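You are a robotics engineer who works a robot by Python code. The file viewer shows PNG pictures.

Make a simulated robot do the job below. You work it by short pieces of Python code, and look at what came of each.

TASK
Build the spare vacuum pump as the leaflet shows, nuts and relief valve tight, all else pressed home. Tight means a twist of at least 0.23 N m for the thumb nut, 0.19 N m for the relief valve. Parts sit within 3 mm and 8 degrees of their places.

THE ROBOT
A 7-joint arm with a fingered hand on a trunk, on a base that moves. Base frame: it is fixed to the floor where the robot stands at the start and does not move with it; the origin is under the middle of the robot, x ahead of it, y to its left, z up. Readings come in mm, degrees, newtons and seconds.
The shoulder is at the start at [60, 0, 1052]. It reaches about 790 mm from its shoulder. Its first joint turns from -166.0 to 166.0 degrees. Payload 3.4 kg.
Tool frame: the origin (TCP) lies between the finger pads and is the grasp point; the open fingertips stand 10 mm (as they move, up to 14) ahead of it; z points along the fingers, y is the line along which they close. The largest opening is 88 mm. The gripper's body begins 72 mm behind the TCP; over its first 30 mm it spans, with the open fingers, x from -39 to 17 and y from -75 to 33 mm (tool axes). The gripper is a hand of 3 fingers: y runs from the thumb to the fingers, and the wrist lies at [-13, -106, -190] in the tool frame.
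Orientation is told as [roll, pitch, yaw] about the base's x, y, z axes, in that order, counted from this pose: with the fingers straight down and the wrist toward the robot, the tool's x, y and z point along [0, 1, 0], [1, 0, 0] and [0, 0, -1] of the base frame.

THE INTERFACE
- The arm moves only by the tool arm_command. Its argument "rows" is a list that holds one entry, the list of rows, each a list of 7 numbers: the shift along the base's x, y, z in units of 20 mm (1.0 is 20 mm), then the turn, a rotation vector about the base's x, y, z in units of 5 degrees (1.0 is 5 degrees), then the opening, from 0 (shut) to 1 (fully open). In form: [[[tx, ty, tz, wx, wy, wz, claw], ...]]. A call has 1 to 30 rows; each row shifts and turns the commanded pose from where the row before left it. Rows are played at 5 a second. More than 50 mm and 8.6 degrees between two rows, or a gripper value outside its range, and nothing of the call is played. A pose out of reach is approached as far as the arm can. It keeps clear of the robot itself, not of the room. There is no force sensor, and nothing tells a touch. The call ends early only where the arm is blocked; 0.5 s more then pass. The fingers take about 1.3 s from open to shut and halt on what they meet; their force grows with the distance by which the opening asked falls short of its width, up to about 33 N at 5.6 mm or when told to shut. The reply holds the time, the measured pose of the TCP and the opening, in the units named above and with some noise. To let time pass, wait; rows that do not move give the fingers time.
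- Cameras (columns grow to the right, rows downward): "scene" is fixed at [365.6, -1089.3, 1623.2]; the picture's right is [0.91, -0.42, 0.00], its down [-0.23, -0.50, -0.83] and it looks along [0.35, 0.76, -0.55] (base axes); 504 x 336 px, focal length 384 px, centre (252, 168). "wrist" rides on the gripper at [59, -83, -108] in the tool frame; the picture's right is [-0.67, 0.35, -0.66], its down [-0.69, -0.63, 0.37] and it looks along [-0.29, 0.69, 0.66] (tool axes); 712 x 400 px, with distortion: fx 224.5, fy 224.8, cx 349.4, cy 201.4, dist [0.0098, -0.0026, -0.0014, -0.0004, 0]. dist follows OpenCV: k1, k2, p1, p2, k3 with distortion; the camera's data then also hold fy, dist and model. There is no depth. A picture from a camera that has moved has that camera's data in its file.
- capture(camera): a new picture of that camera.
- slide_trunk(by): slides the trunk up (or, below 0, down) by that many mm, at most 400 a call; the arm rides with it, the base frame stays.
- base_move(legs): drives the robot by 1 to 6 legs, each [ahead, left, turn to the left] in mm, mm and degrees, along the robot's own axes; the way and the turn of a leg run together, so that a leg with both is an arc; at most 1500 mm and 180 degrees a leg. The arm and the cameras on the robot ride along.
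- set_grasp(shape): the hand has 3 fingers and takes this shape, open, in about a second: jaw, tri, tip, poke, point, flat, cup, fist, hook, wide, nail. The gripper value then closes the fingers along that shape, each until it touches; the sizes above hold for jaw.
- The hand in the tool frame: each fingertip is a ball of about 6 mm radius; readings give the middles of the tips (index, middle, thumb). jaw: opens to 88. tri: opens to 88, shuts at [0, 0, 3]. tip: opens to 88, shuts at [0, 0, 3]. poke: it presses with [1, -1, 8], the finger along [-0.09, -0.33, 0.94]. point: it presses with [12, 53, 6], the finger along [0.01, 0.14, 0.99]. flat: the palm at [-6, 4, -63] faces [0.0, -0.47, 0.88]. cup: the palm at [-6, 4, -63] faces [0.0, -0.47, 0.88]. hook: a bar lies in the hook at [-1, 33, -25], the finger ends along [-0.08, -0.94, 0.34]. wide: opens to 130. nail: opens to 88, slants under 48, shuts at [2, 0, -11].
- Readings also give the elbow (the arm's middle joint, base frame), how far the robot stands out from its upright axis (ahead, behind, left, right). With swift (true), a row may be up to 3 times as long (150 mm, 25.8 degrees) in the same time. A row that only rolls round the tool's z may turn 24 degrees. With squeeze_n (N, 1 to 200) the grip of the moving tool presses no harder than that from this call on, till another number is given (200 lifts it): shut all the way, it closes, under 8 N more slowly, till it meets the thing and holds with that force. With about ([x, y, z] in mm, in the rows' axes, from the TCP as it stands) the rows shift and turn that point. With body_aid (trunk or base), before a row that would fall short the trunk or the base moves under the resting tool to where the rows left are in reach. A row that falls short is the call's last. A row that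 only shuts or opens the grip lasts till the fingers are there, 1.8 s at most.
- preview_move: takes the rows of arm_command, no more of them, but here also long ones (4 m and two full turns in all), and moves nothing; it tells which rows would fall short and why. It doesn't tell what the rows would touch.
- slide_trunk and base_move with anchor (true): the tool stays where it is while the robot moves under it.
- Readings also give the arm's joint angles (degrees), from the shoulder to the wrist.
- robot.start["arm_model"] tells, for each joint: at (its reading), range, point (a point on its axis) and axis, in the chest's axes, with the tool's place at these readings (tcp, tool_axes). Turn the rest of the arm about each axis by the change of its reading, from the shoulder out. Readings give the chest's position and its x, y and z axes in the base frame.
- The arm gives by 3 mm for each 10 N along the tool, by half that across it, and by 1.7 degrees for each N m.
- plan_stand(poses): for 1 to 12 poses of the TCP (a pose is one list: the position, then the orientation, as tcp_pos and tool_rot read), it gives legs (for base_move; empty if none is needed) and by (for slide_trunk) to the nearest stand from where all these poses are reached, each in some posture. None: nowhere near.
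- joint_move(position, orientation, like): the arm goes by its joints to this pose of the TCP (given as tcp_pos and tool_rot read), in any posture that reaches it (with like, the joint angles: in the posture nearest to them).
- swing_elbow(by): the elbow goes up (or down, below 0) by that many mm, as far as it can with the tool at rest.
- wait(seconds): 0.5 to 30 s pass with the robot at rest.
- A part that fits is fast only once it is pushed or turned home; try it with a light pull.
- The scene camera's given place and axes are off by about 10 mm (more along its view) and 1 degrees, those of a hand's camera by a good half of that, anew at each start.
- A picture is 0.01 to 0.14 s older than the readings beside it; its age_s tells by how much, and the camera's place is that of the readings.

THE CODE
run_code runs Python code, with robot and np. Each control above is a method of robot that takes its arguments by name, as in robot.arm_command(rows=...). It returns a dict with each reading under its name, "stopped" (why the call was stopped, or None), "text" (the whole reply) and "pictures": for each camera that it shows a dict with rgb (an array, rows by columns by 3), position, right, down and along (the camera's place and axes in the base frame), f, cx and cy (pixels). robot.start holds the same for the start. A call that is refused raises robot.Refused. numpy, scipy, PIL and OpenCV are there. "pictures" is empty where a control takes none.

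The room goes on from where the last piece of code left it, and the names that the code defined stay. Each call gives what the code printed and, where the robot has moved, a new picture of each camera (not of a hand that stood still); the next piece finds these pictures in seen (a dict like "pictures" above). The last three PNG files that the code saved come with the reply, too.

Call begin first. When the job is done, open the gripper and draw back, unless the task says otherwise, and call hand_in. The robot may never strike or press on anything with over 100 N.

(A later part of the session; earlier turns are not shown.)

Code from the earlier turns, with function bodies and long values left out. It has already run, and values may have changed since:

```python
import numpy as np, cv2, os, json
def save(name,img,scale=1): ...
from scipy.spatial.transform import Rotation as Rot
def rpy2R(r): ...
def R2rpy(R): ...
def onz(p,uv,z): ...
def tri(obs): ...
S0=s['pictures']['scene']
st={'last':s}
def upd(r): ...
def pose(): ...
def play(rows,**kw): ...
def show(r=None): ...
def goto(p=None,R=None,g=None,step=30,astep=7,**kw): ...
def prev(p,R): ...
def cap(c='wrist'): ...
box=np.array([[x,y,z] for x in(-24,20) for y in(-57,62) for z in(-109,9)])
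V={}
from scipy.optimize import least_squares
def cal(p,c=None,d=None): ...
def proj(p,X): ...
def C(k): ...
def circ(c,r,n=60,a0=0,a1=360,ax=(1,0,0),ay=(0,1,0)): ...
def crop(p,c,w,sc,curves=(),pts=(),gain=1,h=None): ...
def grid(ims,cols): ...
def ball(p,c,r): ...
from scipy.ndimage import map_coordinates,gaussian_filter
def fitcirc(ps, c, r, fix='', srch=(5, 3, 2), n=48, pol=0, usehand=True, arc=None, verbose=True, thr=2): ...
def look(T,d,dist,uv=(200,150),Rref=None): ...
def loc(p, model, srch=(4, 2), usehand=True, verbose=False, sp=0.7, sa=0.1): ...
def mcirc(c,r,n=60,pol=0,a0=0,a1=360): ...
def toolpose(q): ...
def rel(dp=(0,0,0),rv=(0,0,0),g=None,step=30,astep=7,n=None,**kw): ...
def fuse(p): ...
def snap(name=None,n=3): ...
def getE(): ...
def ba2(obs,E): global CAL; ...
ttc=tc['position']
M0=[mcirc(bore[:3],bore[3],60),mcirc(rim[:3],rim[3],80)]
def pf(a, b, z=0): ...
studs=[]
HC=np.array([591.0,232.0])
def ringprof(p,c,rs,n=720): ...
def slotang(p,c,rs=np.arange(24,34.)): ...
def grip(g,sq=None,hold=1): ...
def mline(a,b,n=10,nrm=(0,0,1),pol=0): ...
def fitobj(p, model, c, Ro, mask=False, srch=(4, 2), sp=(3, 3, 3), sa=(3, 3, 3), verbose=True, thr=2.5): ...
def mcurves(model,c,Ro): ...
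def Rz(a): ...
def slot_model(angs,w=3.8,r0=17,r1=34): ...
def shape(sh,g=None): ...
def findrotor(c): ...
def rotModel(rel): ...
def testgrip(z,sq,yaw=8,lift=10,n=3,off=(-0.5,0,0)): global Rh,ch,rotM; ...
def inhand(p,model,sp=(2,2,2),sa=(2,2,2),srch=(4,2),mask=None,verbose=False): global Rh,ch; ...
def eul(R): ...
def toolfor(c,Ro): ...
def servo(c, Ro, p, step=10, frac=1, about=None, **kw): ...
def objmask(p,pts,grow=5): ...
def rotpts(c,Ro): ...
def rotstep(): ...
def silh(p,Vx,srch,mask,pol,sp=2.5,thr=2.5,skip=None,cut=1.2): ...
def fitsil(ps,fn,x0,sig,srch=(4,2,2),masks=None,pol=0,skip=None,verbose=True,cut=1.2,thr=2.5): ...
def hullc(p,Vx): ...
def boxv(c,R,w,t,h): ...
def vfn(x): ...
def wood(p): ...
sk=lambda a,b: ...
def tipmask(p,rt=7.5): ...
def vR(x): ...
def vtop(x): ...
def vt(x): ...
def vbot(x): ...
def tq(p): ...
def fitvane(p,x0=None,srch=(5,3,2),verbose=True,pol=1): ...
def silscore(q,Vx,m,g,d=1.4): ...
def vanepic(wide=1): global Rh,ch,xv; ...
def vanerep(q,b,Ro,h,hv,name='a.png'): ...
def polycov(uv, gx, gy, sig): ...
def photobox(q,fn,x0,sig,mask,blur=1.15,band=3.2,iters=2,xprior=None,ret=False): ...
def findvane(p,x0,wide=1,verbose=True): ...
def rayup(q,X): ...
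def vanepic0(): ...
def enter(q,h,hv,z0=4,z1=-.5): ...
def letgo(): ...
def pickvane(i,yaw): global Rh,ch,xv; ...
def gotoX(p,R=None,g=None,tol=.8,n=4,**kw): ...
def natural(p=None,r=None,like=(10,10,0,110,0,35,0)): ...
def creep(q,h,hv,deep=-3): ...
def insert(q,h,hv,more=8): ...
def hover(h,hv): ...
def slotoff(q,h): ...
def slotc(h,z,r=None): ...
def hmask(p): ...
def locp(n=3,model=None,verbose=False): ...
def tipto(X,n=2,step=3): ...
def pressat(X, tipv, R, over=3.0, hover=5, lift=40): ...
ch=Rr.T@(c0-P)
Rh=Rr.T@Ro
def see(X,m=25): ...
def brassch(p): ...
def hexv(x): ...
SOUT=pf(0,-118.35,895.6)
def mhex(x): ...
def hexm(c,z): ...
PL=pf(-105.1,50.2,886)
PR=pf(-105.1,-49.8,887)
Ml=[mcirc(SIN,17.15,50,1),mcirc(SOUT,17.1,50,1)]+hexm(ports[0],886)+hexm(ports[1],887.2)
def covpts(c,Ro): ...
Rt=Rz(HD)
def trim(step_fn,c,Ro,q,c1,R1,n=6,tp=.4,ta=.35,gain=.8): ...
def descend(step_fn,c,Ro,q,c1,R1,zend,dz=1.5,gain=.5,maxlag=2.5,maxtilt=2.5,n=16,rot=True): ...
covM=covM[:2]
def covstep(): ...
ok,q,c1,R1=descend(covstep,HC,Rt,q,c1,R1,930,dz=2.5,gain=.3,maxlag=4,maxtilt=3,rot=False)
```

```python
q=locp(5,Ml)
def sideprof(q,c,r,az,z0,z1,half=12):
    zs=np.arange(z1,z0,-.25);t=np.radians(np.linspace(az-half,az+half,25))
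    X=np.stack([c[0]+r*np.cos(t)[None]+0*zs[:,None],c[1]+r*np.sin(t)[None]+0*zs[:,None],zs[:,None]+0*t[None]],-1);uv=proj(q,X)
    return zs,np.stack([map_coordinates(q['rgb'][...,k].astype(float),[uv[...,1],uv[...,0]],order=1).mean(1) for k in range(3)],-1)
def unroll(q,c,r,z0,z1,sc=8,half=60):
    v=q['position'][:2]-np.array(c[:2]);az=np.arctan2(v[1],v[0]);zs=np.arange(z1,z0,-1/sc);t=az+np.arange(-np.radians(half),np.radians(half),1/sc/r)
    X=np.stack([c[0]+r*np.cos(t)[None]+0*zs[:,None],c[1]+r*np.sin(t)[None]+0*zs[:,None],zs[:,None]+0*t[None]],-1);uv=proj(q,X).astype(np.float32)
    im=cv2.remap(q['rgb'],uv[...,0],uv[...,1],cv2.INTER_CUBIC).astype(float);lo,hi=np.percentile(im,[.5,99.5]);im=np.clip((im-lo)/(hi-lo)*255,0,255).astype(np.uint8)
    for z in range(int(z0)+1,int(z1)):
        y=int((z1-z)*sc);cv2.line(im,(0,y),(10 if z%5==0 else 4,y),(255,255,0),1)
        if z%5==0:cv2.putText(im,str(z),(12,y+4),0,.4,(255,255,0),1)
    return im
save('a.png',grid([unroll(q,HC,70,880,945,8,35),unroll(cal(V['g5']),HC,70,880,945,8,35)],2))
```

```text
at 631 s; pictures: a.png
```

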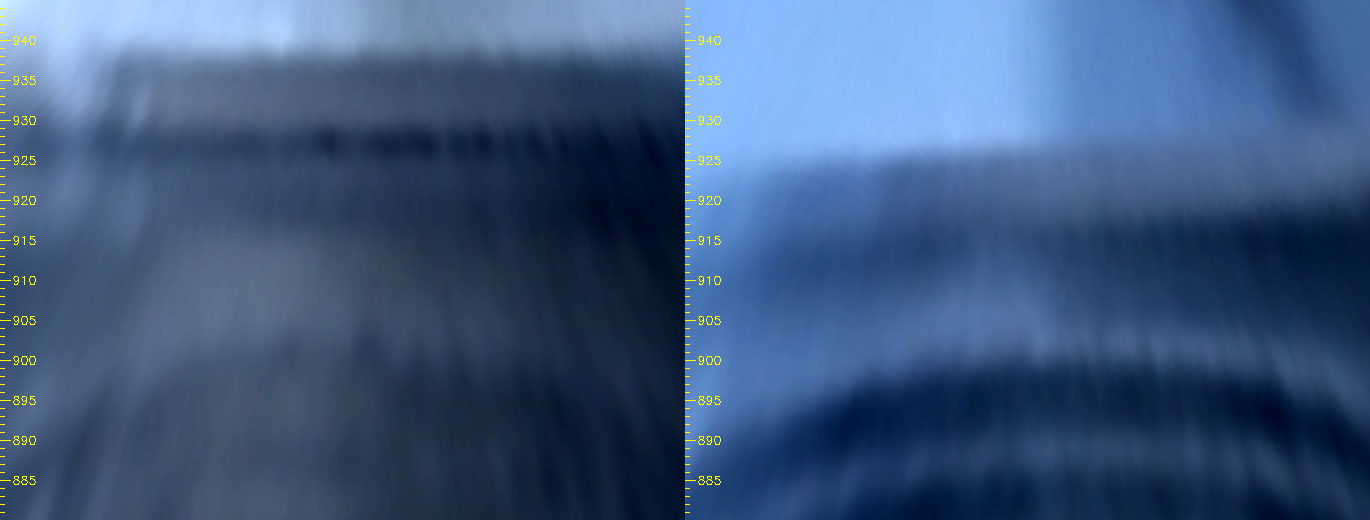

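```python
rel([0,0,3]);grip(.66,hold=1);q0=locp(3,Ml);x=fitcirc([q0],[*HC,937.4],70,fix='r',srch=(2,2),usehand=hmask(q0))
z=pose()[0][2]
for i in range(7):
    r=rel([0,0,-2]);z-=2;print(round(z,1),r['tcp_pos'],r['stopped'])
    if r['tcp_pos'][2]-z>9:break
rel([0,0,12],step=4);rel([0,0,60],step=15);grip(1,hold=0)
qs=[]
for n,az,el,yaw in[('k4',20,22,20),('k5',70,25,60)]:
    d=np.array([np.cos(np.radians(az))*np.cos(np.radians(el)),np.sin(np.radians(az))*np.cos(np.radians(el)),-np.sin(np.radians(el))])
    T=np.array([*HC,928])-70*np.r_[d[:2]/np.linalg.norm(d[:2]),0]
    p,R=look(T,d,200,(260,300),[0,0,yaw]);H=p+box@R.T;print(p,R2rpy(R),H[:,2].min(),(p+R@ttc),p+R@[-13,-106,-190]);print(prev(p,R)[:100])
```

```text
grip 60.2 [[7.0, 35.1, 4.3], [-7.4, 34.7, 3.2], [0.1, -35.9, 3.7]] [593.7, 232.1, 949.0]
  circle [591.22 231.93 937.38  70.  ] n 35 med 0.1
947.0 [593.3, 233.1, 948.6] None
945.0 [593.7, 232.0, 946.3] None
943.0 [593.3, 231.4, 948.1] None
941.0 [593.8, 231.6, 947.8] None
939.0 [592.9, 231.4, 947.0] None
937.0 [593.0, 231.5, 946.8] None
grip 87.2 [[7.0, 49.9, 1.8], [-7.1, 48.3, 2.8], [-0.4, -49.9, 1.1]] [593.9, 232.8, 1008.3]
[ 506.08  179.74 1008.68] [ -2.35 -52.96  39.71] 957.2690326190309 [ 350.97  144.64 1002.92] [ 343.38   37.86 1038.73]
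would fall short: row 6, 7 (row 6: joint 4 at its end (1 is at the shoulder); short by 13.0 mm and 6
[ 586.69  132.36 1006.4 ] [ 12.11 -51.79  74.59] 953.0505610898895 [ 505.06   -4.11 1012.52] [ 581.72  -83.47 1036.32]
every row is in reach
fingertips at the last pose, as now bent (base frame): [[588.0, 164.0, 1045.0]
at 641 s; pictures: scene, wrist
```

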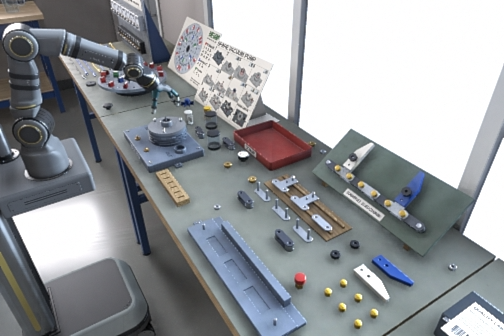

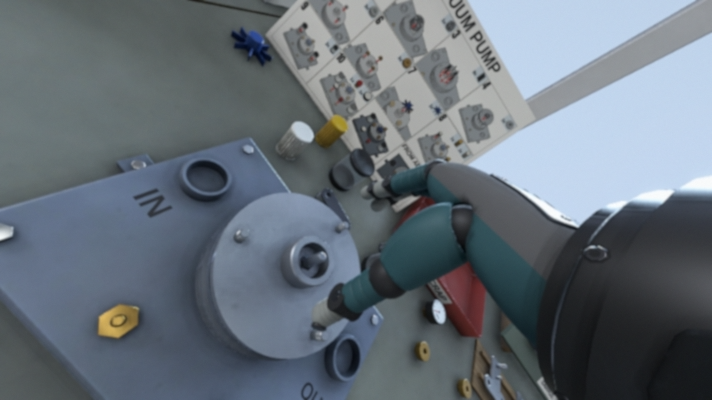

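```python
goto([590,140,1050],[0,0,60]);goto(p+[0,0,40],R);show(goto(p+[0,0,8],R));q=locp(6,Ml,True)
x=fitcirc([q],[*HC,937.4],70,fix='xyr',srch=(2,2),usehand=hmask(q))
save('a.png',grid([unroll(q,HC,70,900,945,12,28),crop(q,T,130,5.5,gain=1.4,h=100)],2))
```

```text
t 646.3 tcp [585.8, 131.8, 1014.9] rot [12.1, -51.8, 74.5] w 87.2 j [51.8, 49.4, 17.6, 78.1, 63.4, 103.4, -118.9] stop None
  loc [ 0.02  0.08 -0.38 -0.04 -0.01  0.  ] n 56 inl 21 med 0.81
  circle [591.   232.   937.03  70.  ] n 35 med 0.38
at 646 s; pictures: scene, wrist, a.png
```

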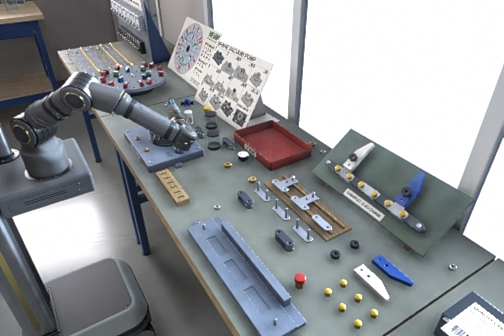

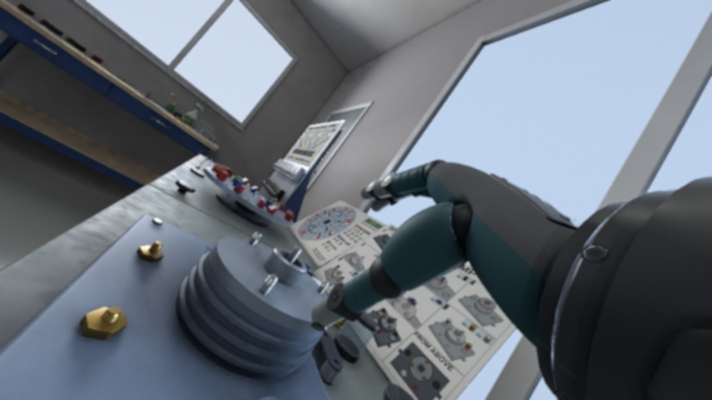

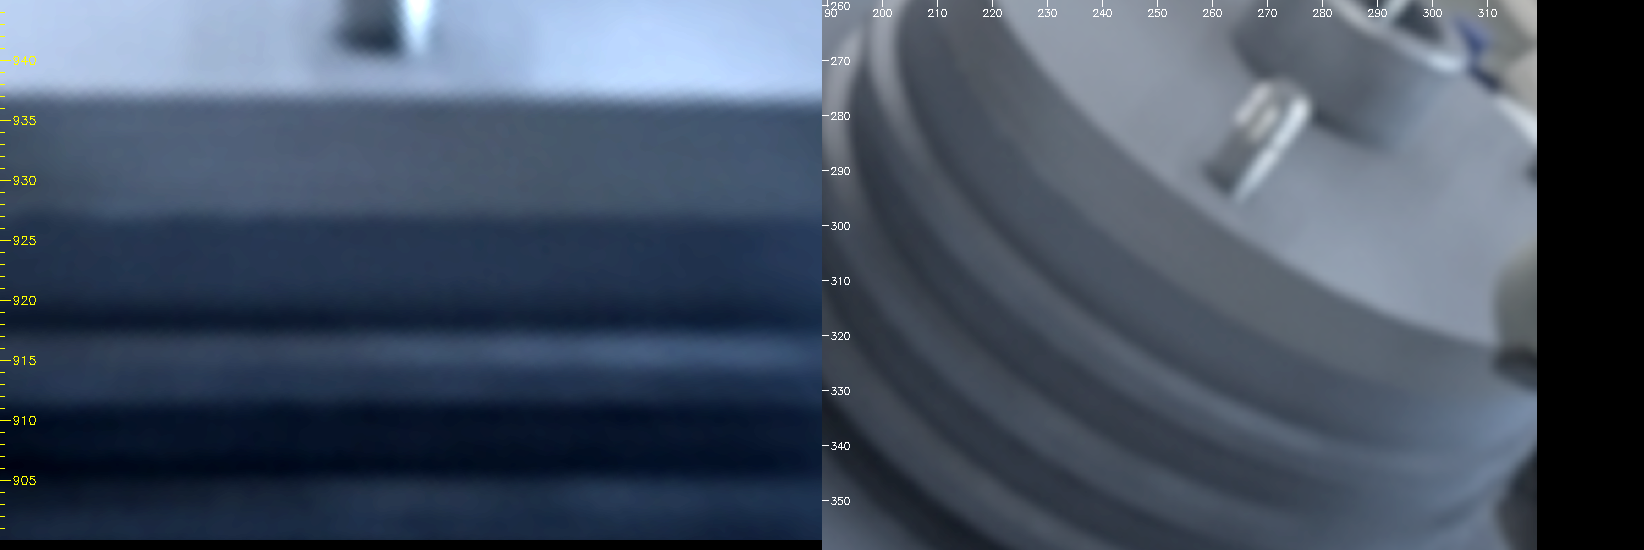

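```python
TZ=849.2;CZ=937.1
goto(pose()[0]+[0,0,50]);goto([590,100,1070],[0,0,20]);natural([600,50,1060],[0,0,0])
# calibrate the scene camera on known points
kp=[((499,355),[*HC,972]),((393,333),[492.7,468.2,914]),((490,323),[642.7,516.3,878.7]),((541,441),SOUT),((413,413),[*PL[:2],889]),((440,449),[*PR[:2],889])]
g=tri([(C('v1'),(312,76)),(C('c7'),(343,171)),(C('c8'),(270,78)),(C('d6'),(340,143))]);print('gauge',g);kp.append(((730,461),g[0]))
n1=tri([(C('v1'),(308,121)),(C('c7'),(325,202)),(C('c8'),(256,113)),(C('v4'),(131,57))]);print('nut1',n1);kp.append(((683,490),n1[0]))
n2=tri([(C('v2'),(243,54)),(C('c7'),(378,238)),(C('c8'),(329,150)),(C('v4'),(228,28))]);print('nut2',n2);kp.append(((756,535),n2[0]))
w1=tri([(C('v2'),(327,176)),(C('c7'),(370,352)),(C('c8'),(338,252)),(C('v4'),(336,129)),(C('v3'),(385,342))]);print('w1',w1);kp.append(((651,618),w1[0]))
rv_=tri([(C('v2'),(435,145)),(C('c8'),(472,291)),(C('v4'),(400,69))]);print('valve',rv_);kp.append(((900,830),rv_[0]))
o=least_squares(lambda d:np.r_[np.concatenate([proj(cal(S0,np.zeros(6),d),X)-np.array(uv)/3 for uv,X in kp])/.4,d/np.array([15,15,15,1,1,1])],np.zeros(6),loss='soft_l1');print(o.x,o.fun[:22].round(1))
SD=o.x;SC=cal(S0,np.zeros(6),SD)
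for n,uv in[('w1',(651,618)),('w2',(968,452)),('w3',(1357,798)),('n3',(935,430))]:print(n,onz(SC,np.array(uv)/3,856))
for uv in [(305,352),(470,597),(620,857),(700,987)]:print('edge',onz(SC,np.array(uv)/3,TZ))
for uv in [(800,318),(940,400),(1370,682),(1482,770)]:print('back',onz(SC,np.array(uv)/3,TZ))
sc=np.mean([cap('scene')['rgb'].astype(float) for i in range(8)],0).astype(np.uint8);S1=dict(SC);S1['rgb']=sc
save('a.png',sc,3)
```

```text
t 651.2 tcp [599.2, 51.3, 1058.8] rot [0.1, -0.1, 0.0] w 87.2 j [39.7, 3.0, 9.2, 104.4, 20.7, 39.7, -34.7] stop None
gauge (array([811.08,   4.4 , 875.39]), [2.1, 0.7, 1.0, 1.0])
nut1 (array([743.28, -13.  , 862.68]), [0.4, 1.2, 1.3, 0.6])
nut2 (array([ 786.84, -131.43,  861.97]), [1.2, 1.1, 0.9, 0.3])
w1 (array([ 630.11, -210.76,  856.23]), [0.4, 1.3, 0.7, 1.3, 1.3])
valve (array([ 713.65, -574.23,  877.22]), [1.4, 0.8, 1.8])
[ -7.98 -10.69   5.13  -0.36   1.     0.26] [-2.7 -3.7 -0.2  0.   2.2 -0.5 -0.8  1.9  0.6  0.8 -0.5 -0.9 -0.6  0.9  0.3  0.9  1.1 -0.2  0.5 -0.3 -0.1 -0.2]
w1 [ 629.34 -210.84  856.  ]
w2 [1105.02  -75.8   856.  ]
w3 [1095.47 -695.12  856.  ]
n3 [1096.25  -11.18  856.  ]
edge [373.92 602.6  849.2 ]
edge [467.11 -86.53 849.2 ]
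edge [ 502.78 -481.26  849.2 ]
edge [ 518.46 -619.01  849.2 ]
back [1093.95  383.28  849.2 ]
back [1151.5    64.44  849.2 ]
back [1229.03 -591.09  849.2 ]
back [1227.01 -714.65  849.2 ]
at 651 s; pictures: scene, wrist, a.png
```

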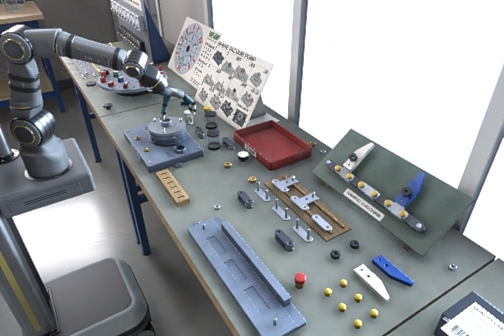

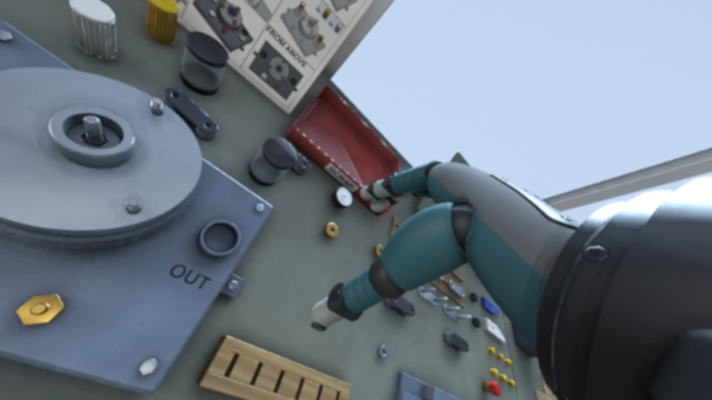

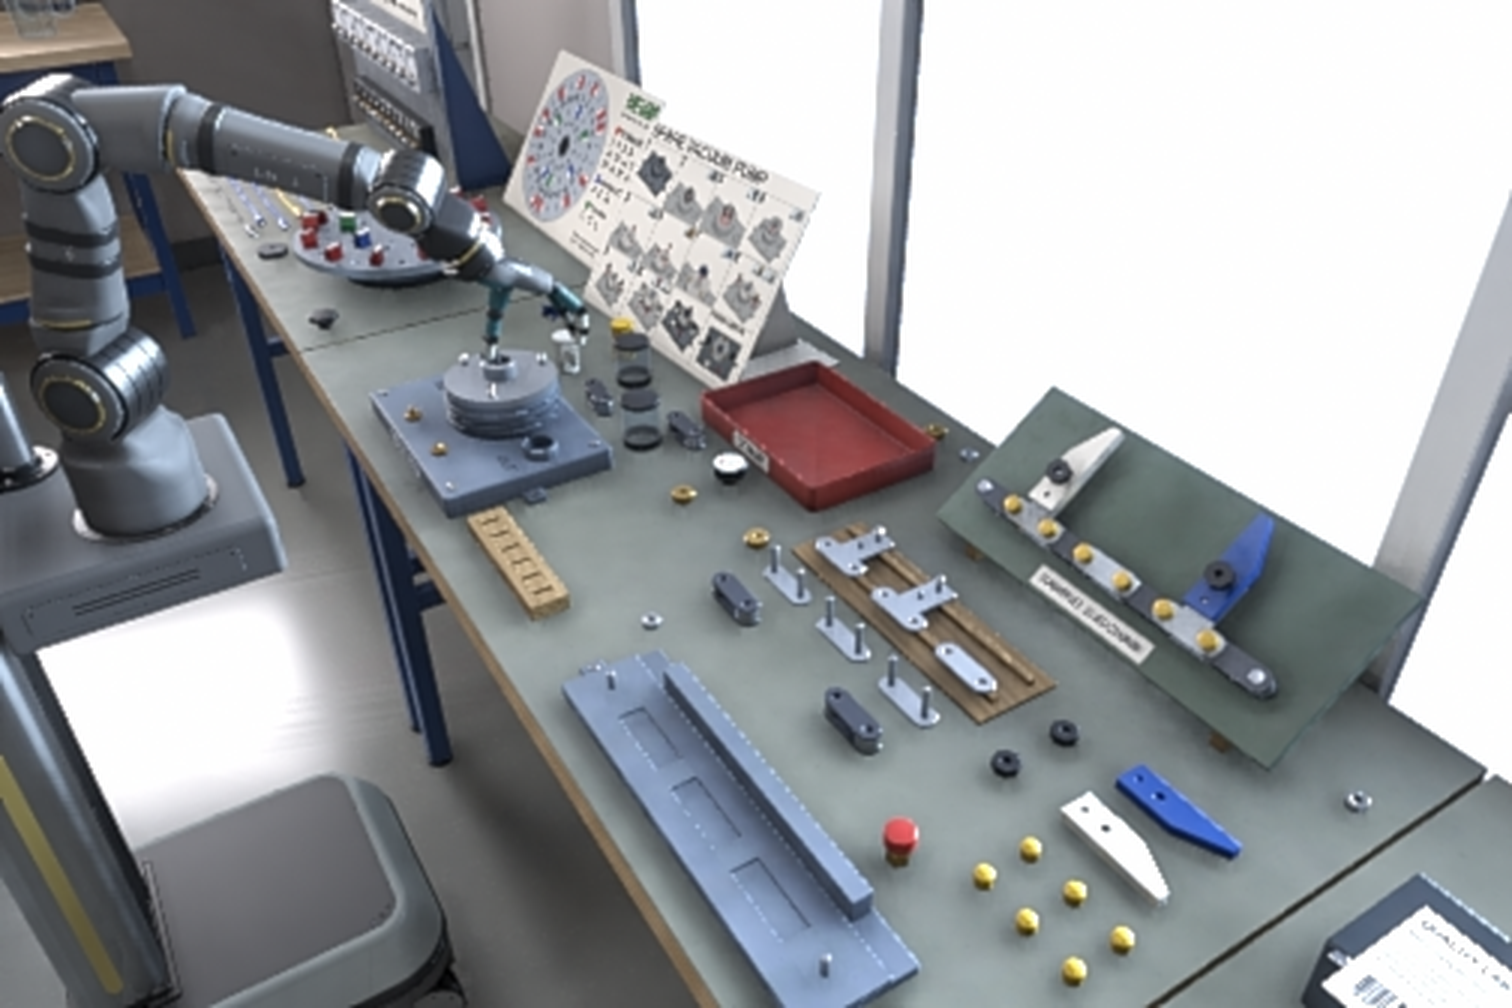

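```python
r=st['last'];print(r['text'])
bx,by,bh=r['robot x, y, heading']
def rb(a,b,z):return np.array([bx,by,0])+Rz(bh)@[a,b,z]
o=least_squares(lambda x:np.r_[proj(SC,rb(x[0],-x[1],x[2]))-np.array([274,520])/3,proj(SC,rb(x[0],x[1],x[2]))-np.array([224,414])/3,proj(SC,rb(x[0],-x[1],x[3]))-np.array([286,568])/3],[200,100,880,820]);print(o.x,o.fun)
q=C('d2');a,b,zt,zb=o.x
bx_=[rb(x,y,z) for x in(a,-100) for y in(-b,b) for z in(zt,zb)]
save('a.png',grid([crop(q,(110,70),220,3.5,[np.array(bx_)[[0,2,3,1,0]]],h=140),crop(C('d7'),(400,350),220,3.5,[np.array(bx_)[[0,2,3,1,0]]],h=140),crop(S1,(60,200),150,5,[np.array(bx_)[[0,2,3,1,0,4,5,1]]],h=130)],2))
```

```text
time: 651.2
tcp_pos: [599.2, 51.3, 1058.8]
tool_rot: [0.1, -0.1, 0.0]
grip_width: 87.2
shape: tri
fingertips: [[7.0, 49.9, 1.8], [-7.1, 48.3, 2.8], [-0.4, -49.9, 1.1]]
joint angles: [39.7, 3.0, 9.2, 104.4, 20.7, 39.7, -34.7]
elbow: [210.6, 154.9, 1309.2]
trunk travel left (down, up): [-525.0, 65.0]
robot x, y, heading: [108.6, 165.5, 7.9]
stands out: [534.0, 269.0, 273.0, 265.0]
chest position: [108.2, 166.6, 1051.6]
chest axes: [[0.9904, 0.1379, 0.0004], [-0.1379, 0.9904, -0.0003], [-0.0005, 0.0002, 1.0]]
[168.53 136.16 914.2  849.  ] [-0.07 -0.11 -0.79  0.4   0.78 -0.24]
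at 651 s; pictures: a.png
```

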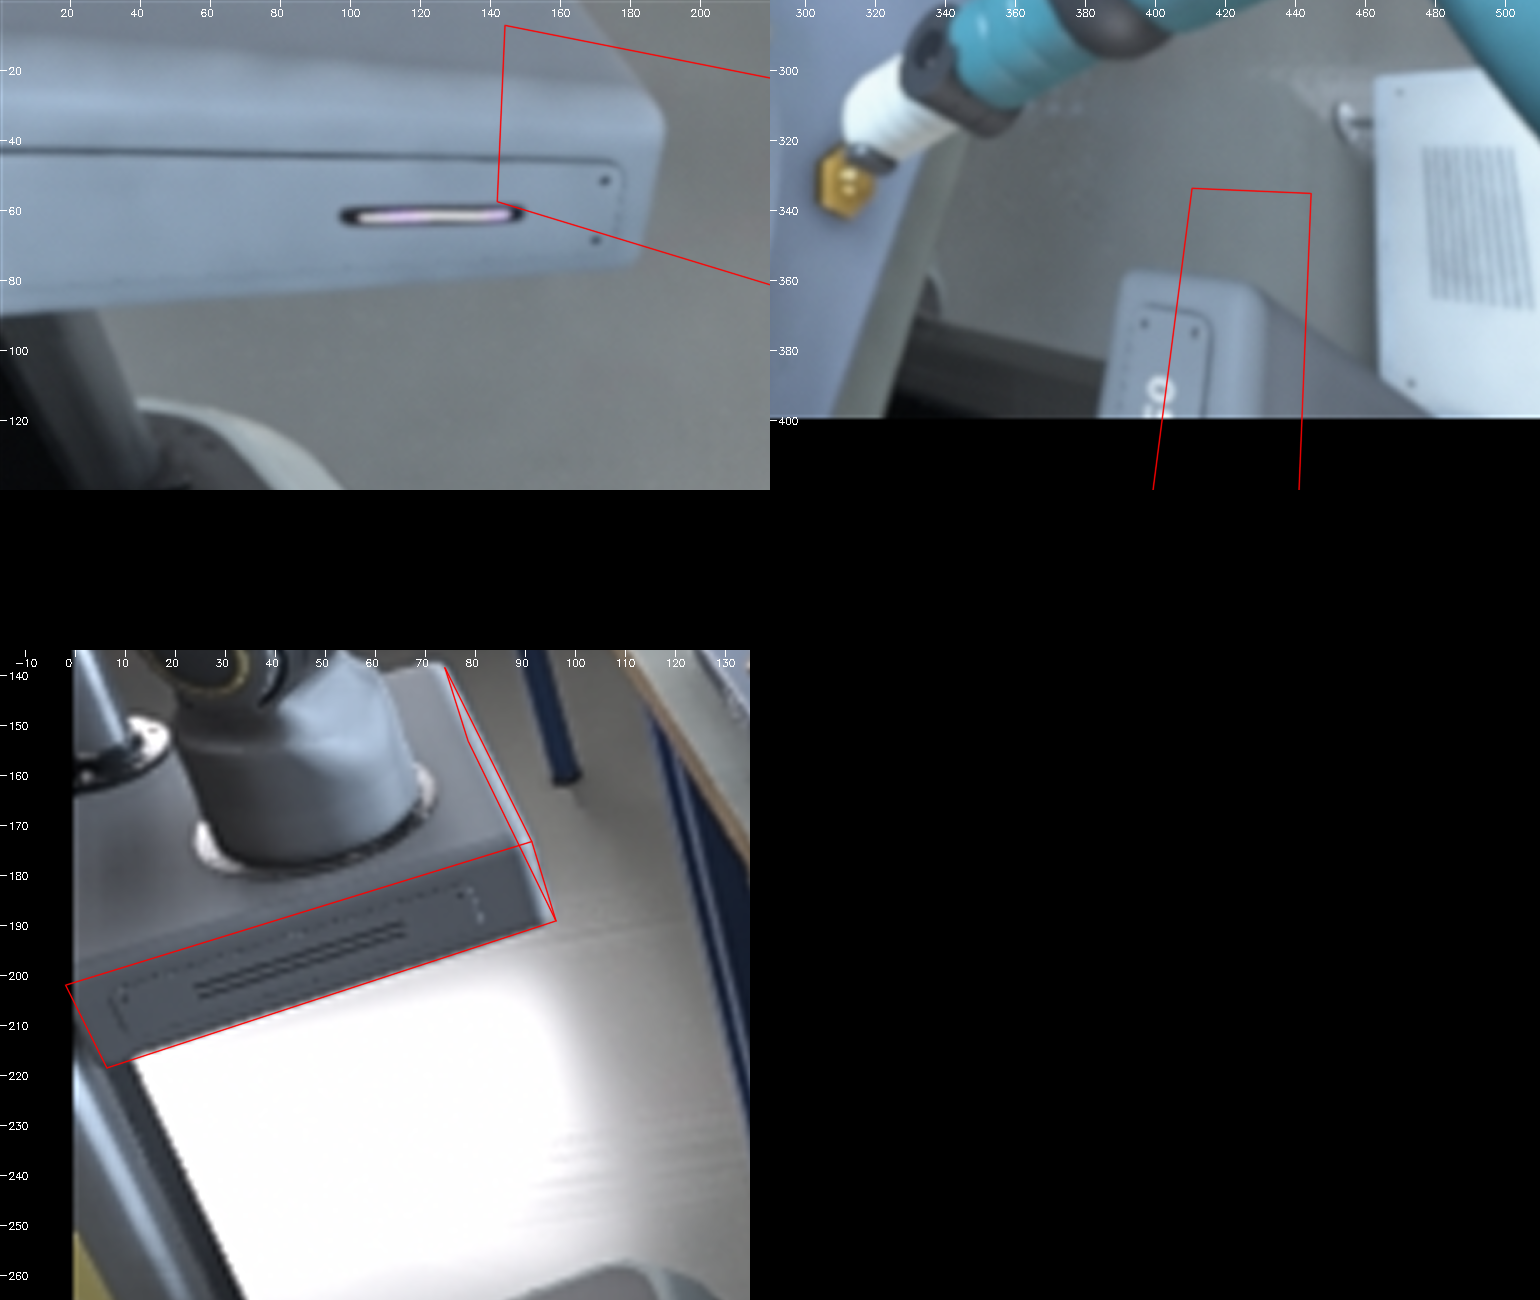

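```python
d2,d7=C('d2'),C('d7')
f=lambda x:np.r_[proj(SC,rb(x[0],-x[1],x[2]))-np.array([274,520])/3,proj(SC,rb(x[0],x[1],x[2]))-np.array([224,414])/3,proj(SC,rb(x[0],-x[1],x[3]))-np.array([286,568])/3,(proj(d2,rb(x[0],x[1],x[2]))-[191,28])/2,(proj(d2,rb(x[0],x[1],x[3]))-[182,77])/2,(proj(d7,rb(x[0],-x[1],x[2]))-[431,360])/2,(proj(d7,rb(x[0],-x[1],x[3]))-[391,356])/2]
o=least_squares(f,[170,120,895,820]);print(o.x,o.fun.round(1))
for W in([1105,-76,860],[1096,-11,860],[1095,-695,860]):
    for pit in(0,-20):
        print(W,pit,robot.plan_stand(poses=[[*W,0,pit,8],[W[0],W[1],W[2]+70,0,pit,8]])['text'].replace('\n',' '))
```

```text
[185.93 144.11 910.95 839.16] [  6.2   0.2   3.8  -1.    7.3   1.6 -13.4  -1.  -11.7  -0.7   2.9 -17.6   4.9 -15.8]
[1105, -76, 860] 0 legs: None by: None
[1105, -76, 860] -20 legs: [[300.0, -375.0, 0.0]] by: -200.0
[1096, -11, 860] 0 legs: None by: None
[1096, -11, 860] -20 legs: [[300.0, -300.0, 0.0]] by: -200.0
[1095, -695, 860] 0 legs: None by: None
[1095, -695, 860] -20 legs: [[300.0, -675.0, 0.0]] by: -200.0
at 651 s; pictures: scene, wrist
```

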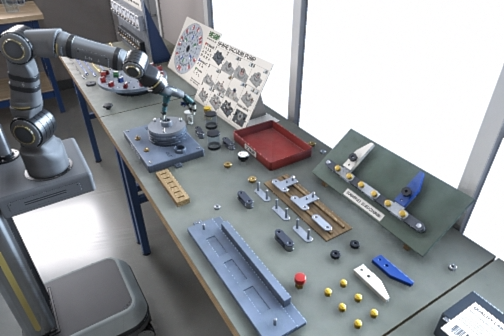

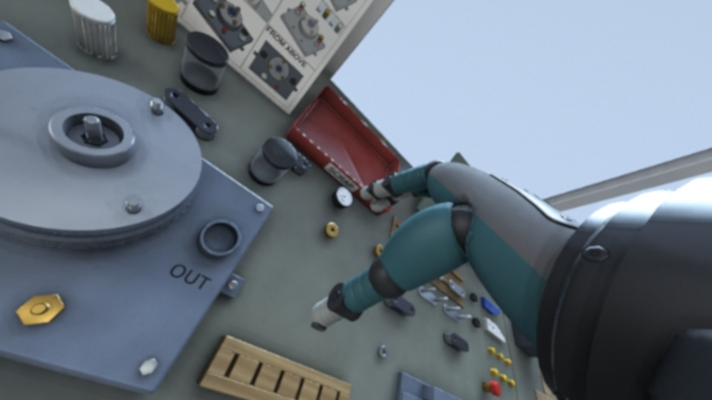

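```python
w=w1[0].copy();qs=[]
for n,yaw,off in[('wa1',-30,[50,-40,-15]),('wa2',-5,[45,-30,-15])]:
    R=rpy2R([0,0,yaw]);pp=w+R@[-35,35,0]+[0,0,55]
    t=prev(pp,R)
    if 'every row' not in t:print(t[:150]);continue
    if n=='wa1':goto(pp+[0,0,80],R)
    show(goto(pp,R));qs.append(snap(n,5))
ps=qs+[C('v2'),C('v3'),C('c8')]
wo=fitcirc(ps,w,9,arc='far',srch=(4,2,1.5),n=24);wi=fitcirc(qs,wo[:3],4.3,fix='z',srch=(2,1.5),n=20,pol=1)
save('a.png',grid([crop(q,w,44,12,cv,gain=1.3) for cv in([],[circ(wo[:3],wo[3]),circ(wi[:3],wi[3]),circ([*wo[:2],TZ],wo[3])]) for q in qs],2))
```

```text
t 655.3 tcp [640.5, -257.7, 909.9] rot [0.1, 0.1, -30.3] w 87.2 j [52.4, 56.8, -3.6, 51.7, 20.4, 37.0, -27.8] stop None
t 656.7 tcp [660.7, -248.6, 912.0] rot [-0.3, 0.1, -7.0] w 87.2 j [56.1, 77.3, 5.5, 14.2, 20.6, 61.1, -47.1] stop None
  circle [ 631.29 -210.73  852.19    9.77] n 98 med 0.46
  circle [ 630.99 -210.78  852.19    4.22] n 40 med 0.35
at 657 s; pictures: scene, wrist, a.png
```

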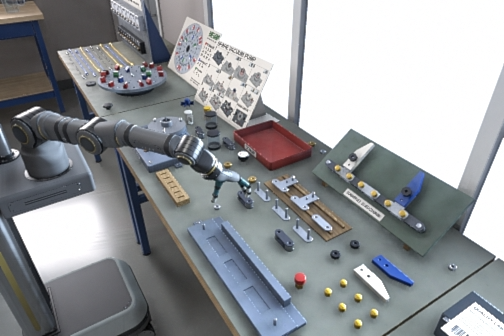

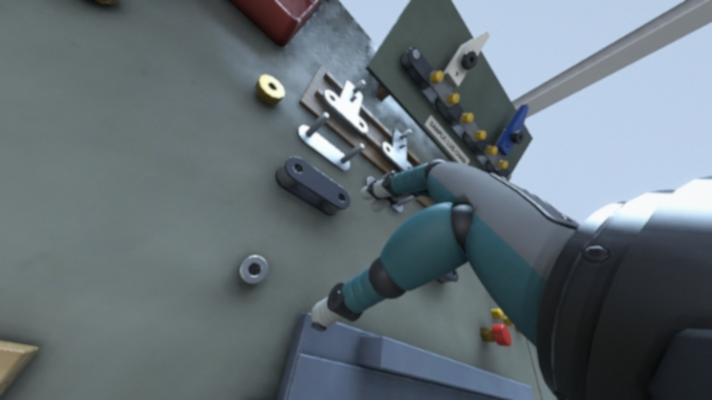

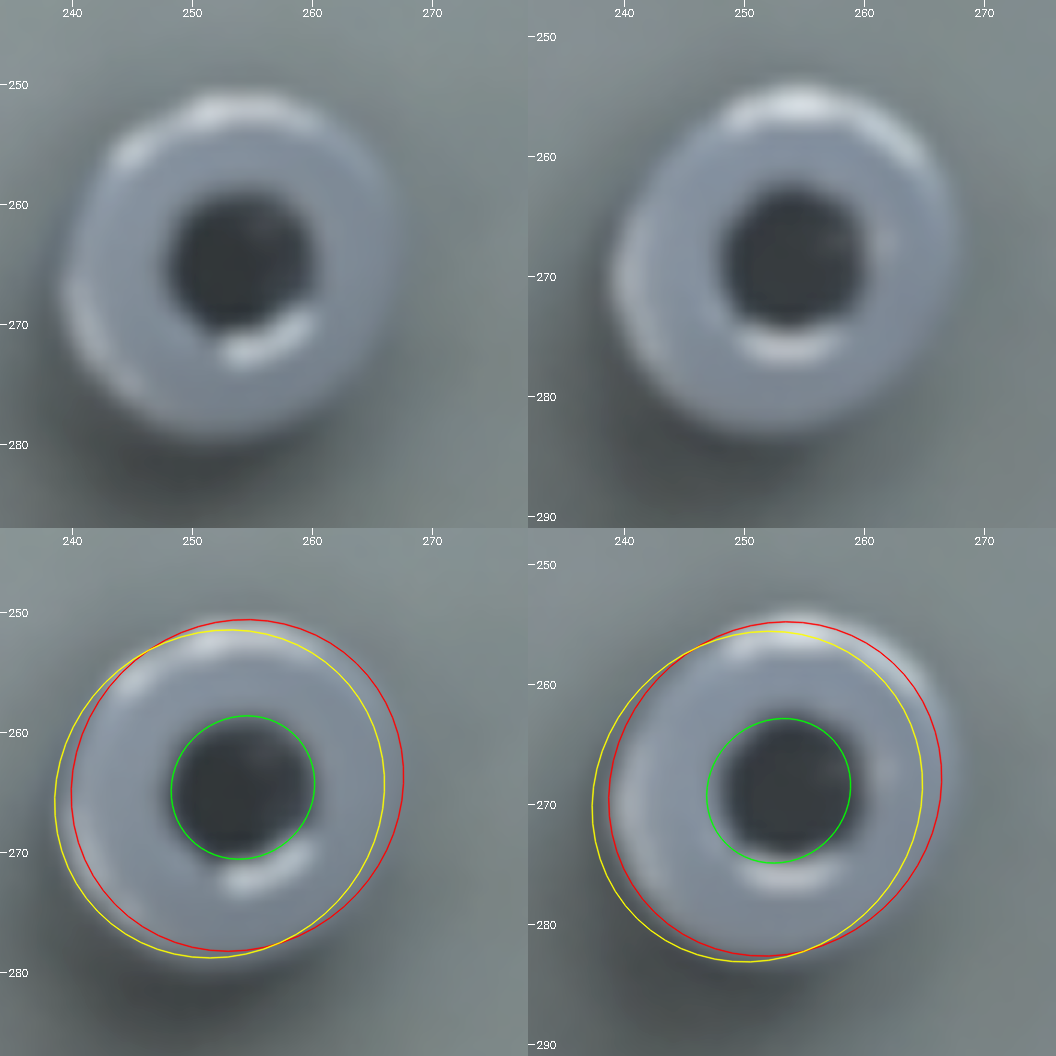

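```python
wi=fitcirc(qs+[C(k) for k in('v2','v3','c8','c7','v4')],[630.5,-210.8,856],4.3,srch=(2,1.5),n=20,pol=1)
R=rpy2R([0,0,-40]);goto([630,-215,930],R);shape('nail',.36);r=upd(robot.wait(seconds=1));print(r['fingertips'],r['grip_width'])
def mid():
    t=np.array(st['last']['fingertips']);return (t[0]+t[2])/2
m=np.array([1.5,-.5,-11.5])
show(gotoX(np.r_[wi[:2],TZ+25]-R@m,R,step=15));p=snap('wa3',5);P,Rr=toolpose(p)
x=fitcirc([p],[*wi[:2],856.5],4.3,fix='zr',srch=(3,1.5),n=20,pol=1,usehand=False)
save('a.png',crop(p,(350,240),100,9,[circ(x[:3],4.3),circ(x[:3],10),circ([*x[:2],TZ],10)]+[ball(p,P+Rr@t,6) for t in np.array(p['tips'])[[0,2]]],gain=1.3))
```

```text
circle [ 630.01 -209.38  857.8     3.72] n 135 med 0.32
grip 30.8 [[1.5, 21.1, -10.6], [-6.9, -2.6, -38.8], [1.0, -22.4, -10.7]] [631.6, -213.2, 930.6]
[[0.7, 21.7, -10.8], [-6.9, -2.6, -38.8], [1.5, -21.3, -11.7]] 31.4
t 665.0 tcp [629.2, -211.1, 863.0] rot [0.0, -0.2, -40.0] w 31.4 j [43.7, 49.3, -8.4, 75.1, 17.9, 19.2, -14.2] stop None
  circle [ 630.76 -209.82  856.5     4.3 ] n 17 med 0.38
at 665 s; pictures: scene, wrist, a.png
```

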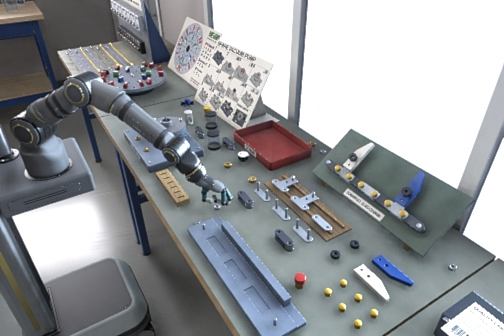

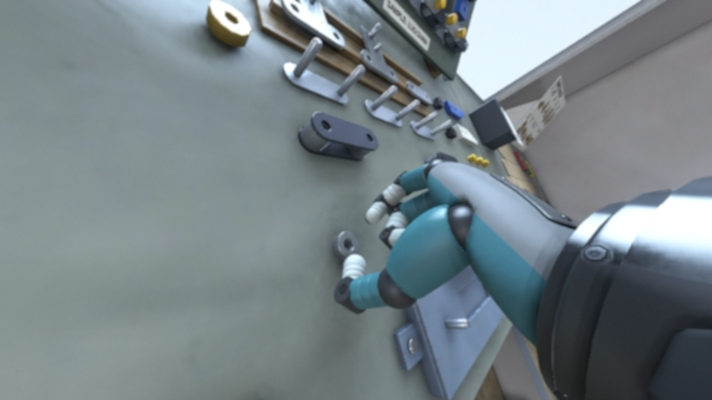

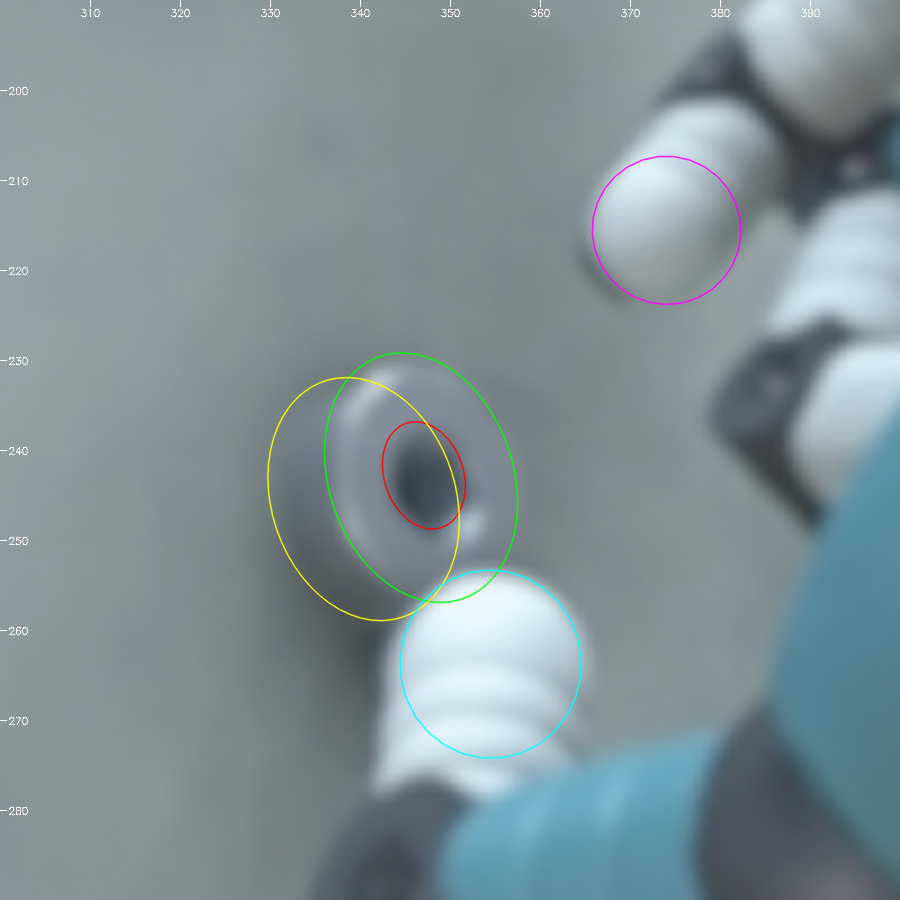

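```python
wc=np.array([630.9,-210.2,856.2])
gotoX(np.r_[wc[:2],TZ+12]-R@m,R,step=5);z=pose()[0][2]
for i in range(9):
    r=rel([0,0,-1.2]);z-=1.2;print(round(z,1),r['tcp_pos'],r['fingertips'][0],r['fingertips'][2])
    if r['tcp_pos'][2]-z>1.3:break
p=snap('wa4',4);P,Rr=toolpose(p)
save('a.png',crop(p,(360,245),100,9,[circ(wc,4.3),circ(wc,10)],gain=1.3))
```

```text
848.6 [629.4, -211.8, 849.3] [0.7, 21.7, -10.8] [1.5, -21.3, -11.7]
847.4 [630.5, -213.3, 848.1] [0.7, 21.7, -10.8] [1.5, -21.3, -11.7]
846.2 [629.9, -212.0, 846.5] [0.7, 21.7, -10.8] [1.5, -21.3, -11.7]
845.0 [630.1, -211.8, 845.5] [1.2, 20.7, -11.4] [1.5, -21.3, -11.7]
843.8 [630.1, -211.7, 845.3] [1.2, 20.7, -11.4] [1.5, -21.3, -11.7]
at 669 s; pictures: scene, wrist, a.png
```

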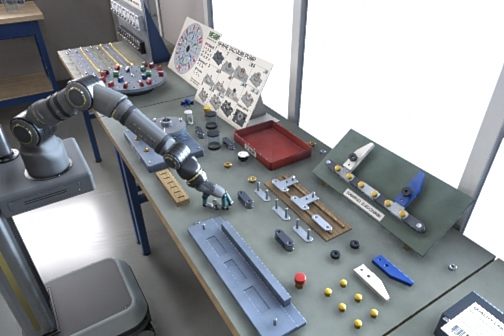

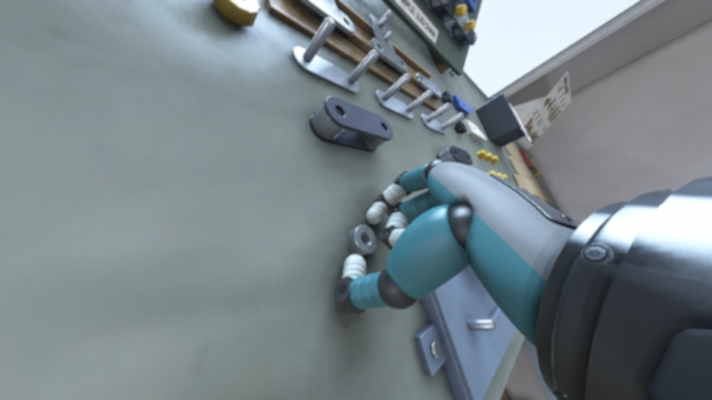

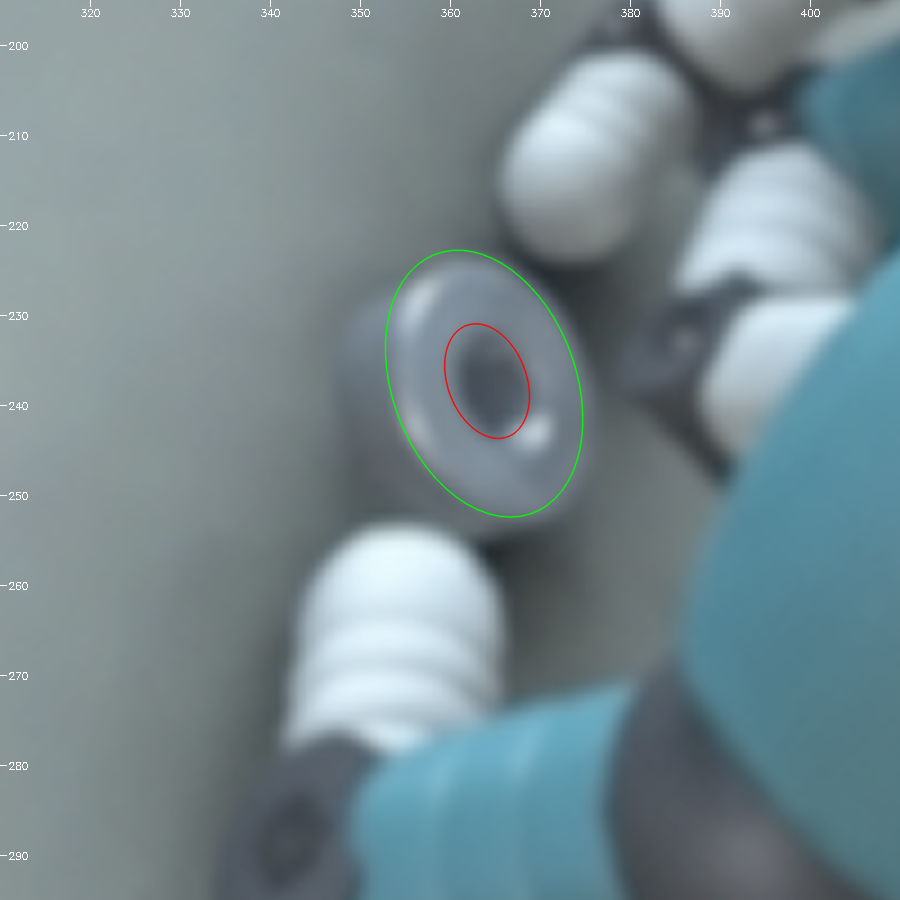

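```python
rel([0,0,.7]);grip(0,5,hold=1);p=snap('wa5',4);ims=[crop(p,(362,240),70,10,gain=1.3)]
rel([0,0,24],step=8);upd(robot.wait(seconds=1));show();print(st['last']['fingertips']);p=snap('wa6',4);ims.append(crop(p,(362,240),70,10,gain=1.3))
save('a.png',grid(ims,2))
```

```text
grip 15.2 [[1.8, 12.4, -11.5], [-6.6, -2.7, -41.7], [2.4, -15.1, -11.8]] [630.0, -211.4, 845.0]
t 673.0 tcp [629.7, -212.5, 868.1] rot [0.2, 0.1, -39.9] w 13.4 j [44.0, 49.1, -8.3, 74.3, 17.8, 20.7, -14.1] stop None
[[2.2, 11.8, -10.2], [-7.1, -2.4, -48.6], [2.2, -15.3, -11.1]]
at 673 s; pictures: scene, wrist, a.png
```

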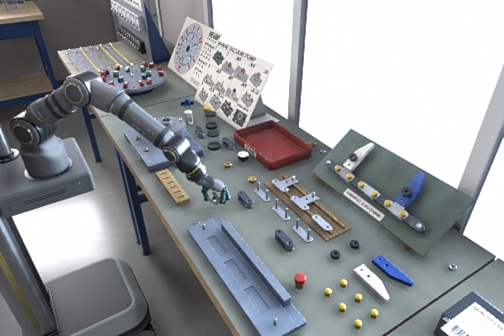

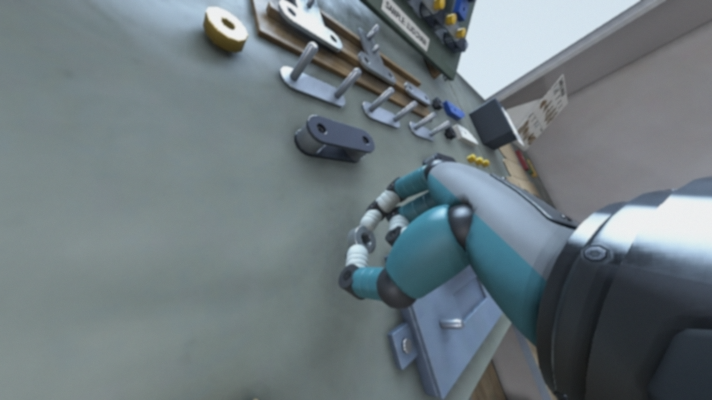

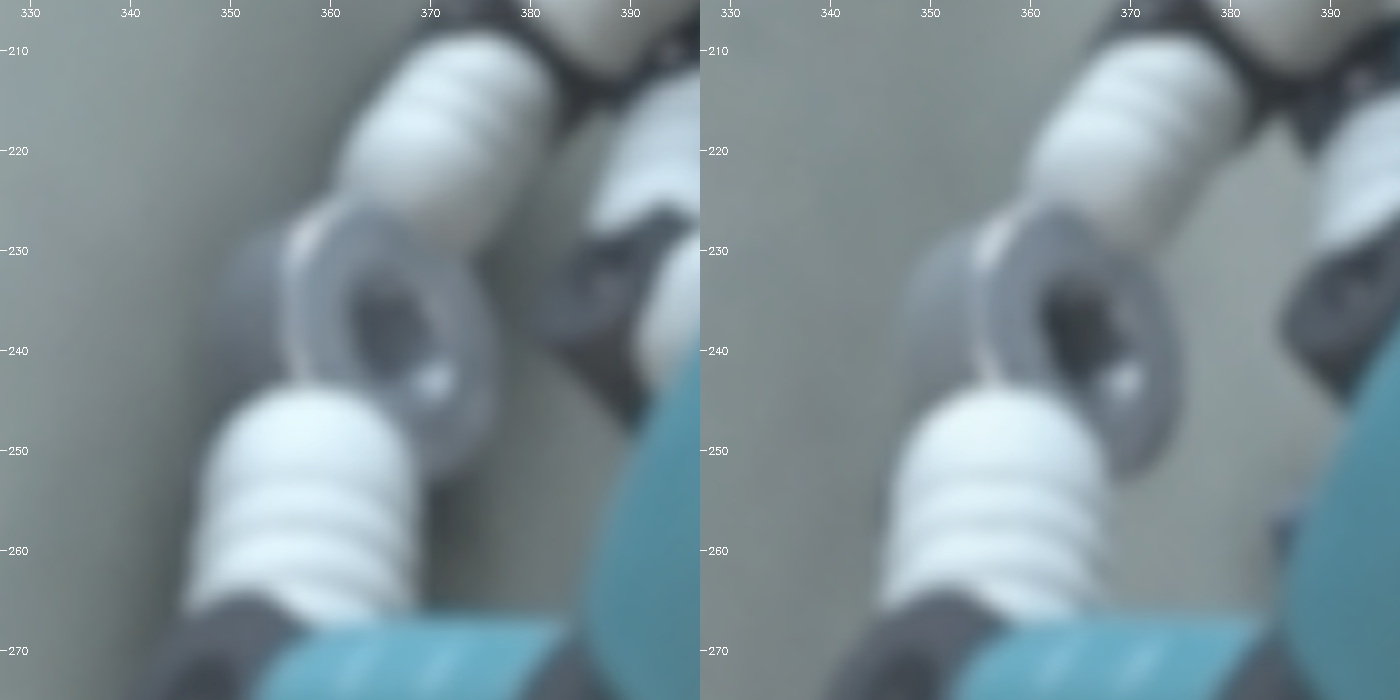

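```python
def nailmask(p,rt=6.6):
    q=tq(p);m=np.zeros((400,712),np.uint8);t=np.array(p['tips'])
    cv2.fillConvexPoly(m,cv2.convexHull(np.vstack([proj(q,ball(q,t[2],rt)),[[338,290],[370,290]]]).astype(np.int32)),1)
    cv2.fillConvexPoly(m,cv2.convexHull(np.vstack([proj(q,ball(q,t[0],rt-1)),[[375,195],[395,205]]]).astype(np.int32)),1)
    cv2.fillPoly(m,[np.array([(350,266),(382,262),(392,222),(380,235),(378,228),(385,172),(430,152),(500,168),(575,212),(712,165),(712,400),(535,400),(528,340),(470,275),(400,310),(340,310)])],1)
    return m
def ringM(Ro,Ri,H,az=143.4,n=36):
    # ring frame: origin top centre, z up; az: heading of the camera in this frame
    return [mcirc([0,0,0],Ro,n,0,az+80,az+280),mcirc([0,0,0],Ri,20,1),mcirc([0,0,-H],Ro,n*2//3,0,az-65,az+65),mcirc([0,0,0],Ro,n//2,0,az-60,az+60)]
F0=np.diag([1,-1,-1.])   # upright part in the tool frame
azc=np.degrees(np.arctan2(*(F0.T@ttc)[1::-1]));print(azc)
p=cal(V['wa4']);m=nailmask(p);v=p['position']-wc;a=np.degrees(np.arctan2(v[1],v[0]))
xo=fitcirc([p],wc,10,fix='z',arc=(a+70,a+290),srch=(2,1.5),usehand=m);xi=fitcirc([p],xo[:3],4.3,fix='z',srch=(2,1.5),usehand=m,pol=1,n=20);xb=fitcirc([p],[*xo[:2],TZ],xo[3],fix='xyr',arc=(a-20,a+70),srch=(2,1.5),usehand=m)
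WM=ringM(10,4.1,7,azc)
def fitring(p,M,c,Ro,mask=None,sp=(1.5,.5,1.5),sa=(6,8,.01),srch=(3,2,1.5),verbose=True):
    t=np.array(p['tips']);c=np.array(c,float)
    c,Ro=fitobj(tq(p),M,c,Ro,mask=nailmask(p) if mask is None else mask,sp=sp,sa=sa,srch=srch,verbose=verbose,thr=1.5)
    if verbose:print('  ring',c,'tilt',Rot.from_matrix(Ro@F0.T).as_rotvec(degrees=True))
    return c,Ro
ims=[crop(p,(362,240),50,10,[circ(xo[:3],xo[3]),circ(xi[:3],xi[3]),circ(xb[:3],xb[3])],gain=1.3)]
c=np.array([1.5,-1.5,-11.2]);Ro=F0
for k in('wa5','wa6'):
    p=cal(V[k]);c,Ro=fitring(p,WM,c,Ro);ims.append(crop(tq(p),(362,240),50,10,mcurves(WM,c,Ro),gain=1.3))
ch,Rh=c,Ro
save('a.png',grid(ims,3))
```

```text
53.10875776330442
  circle [ 630.45 -211.34  856.2     9.85] n 48 med 0.13
  circle [ 630.74 -210.71  856.2     3.77] n 20 med 0.15
  circle [ 630.45 -211.34  848.48    9.85] n 18 med 0.22
  obj d [-0.51  0.61 -1.24 -1.24  1.23 -0.  ] n 54 inl 43 med 0.19
  ring [  0.99  -0.89 -12.44] tilt [-1.24  1.23 -0.  ]
  obj d [-0.33  0.26  1.51  1.52 -1.58  0.  ] n 61 inl 43 med 0.23
  ring [  0.66  -0.64 -10.93] tilt [ 0.28 -0.35 -0.  ]
at 673 s; pictures: a.png
```

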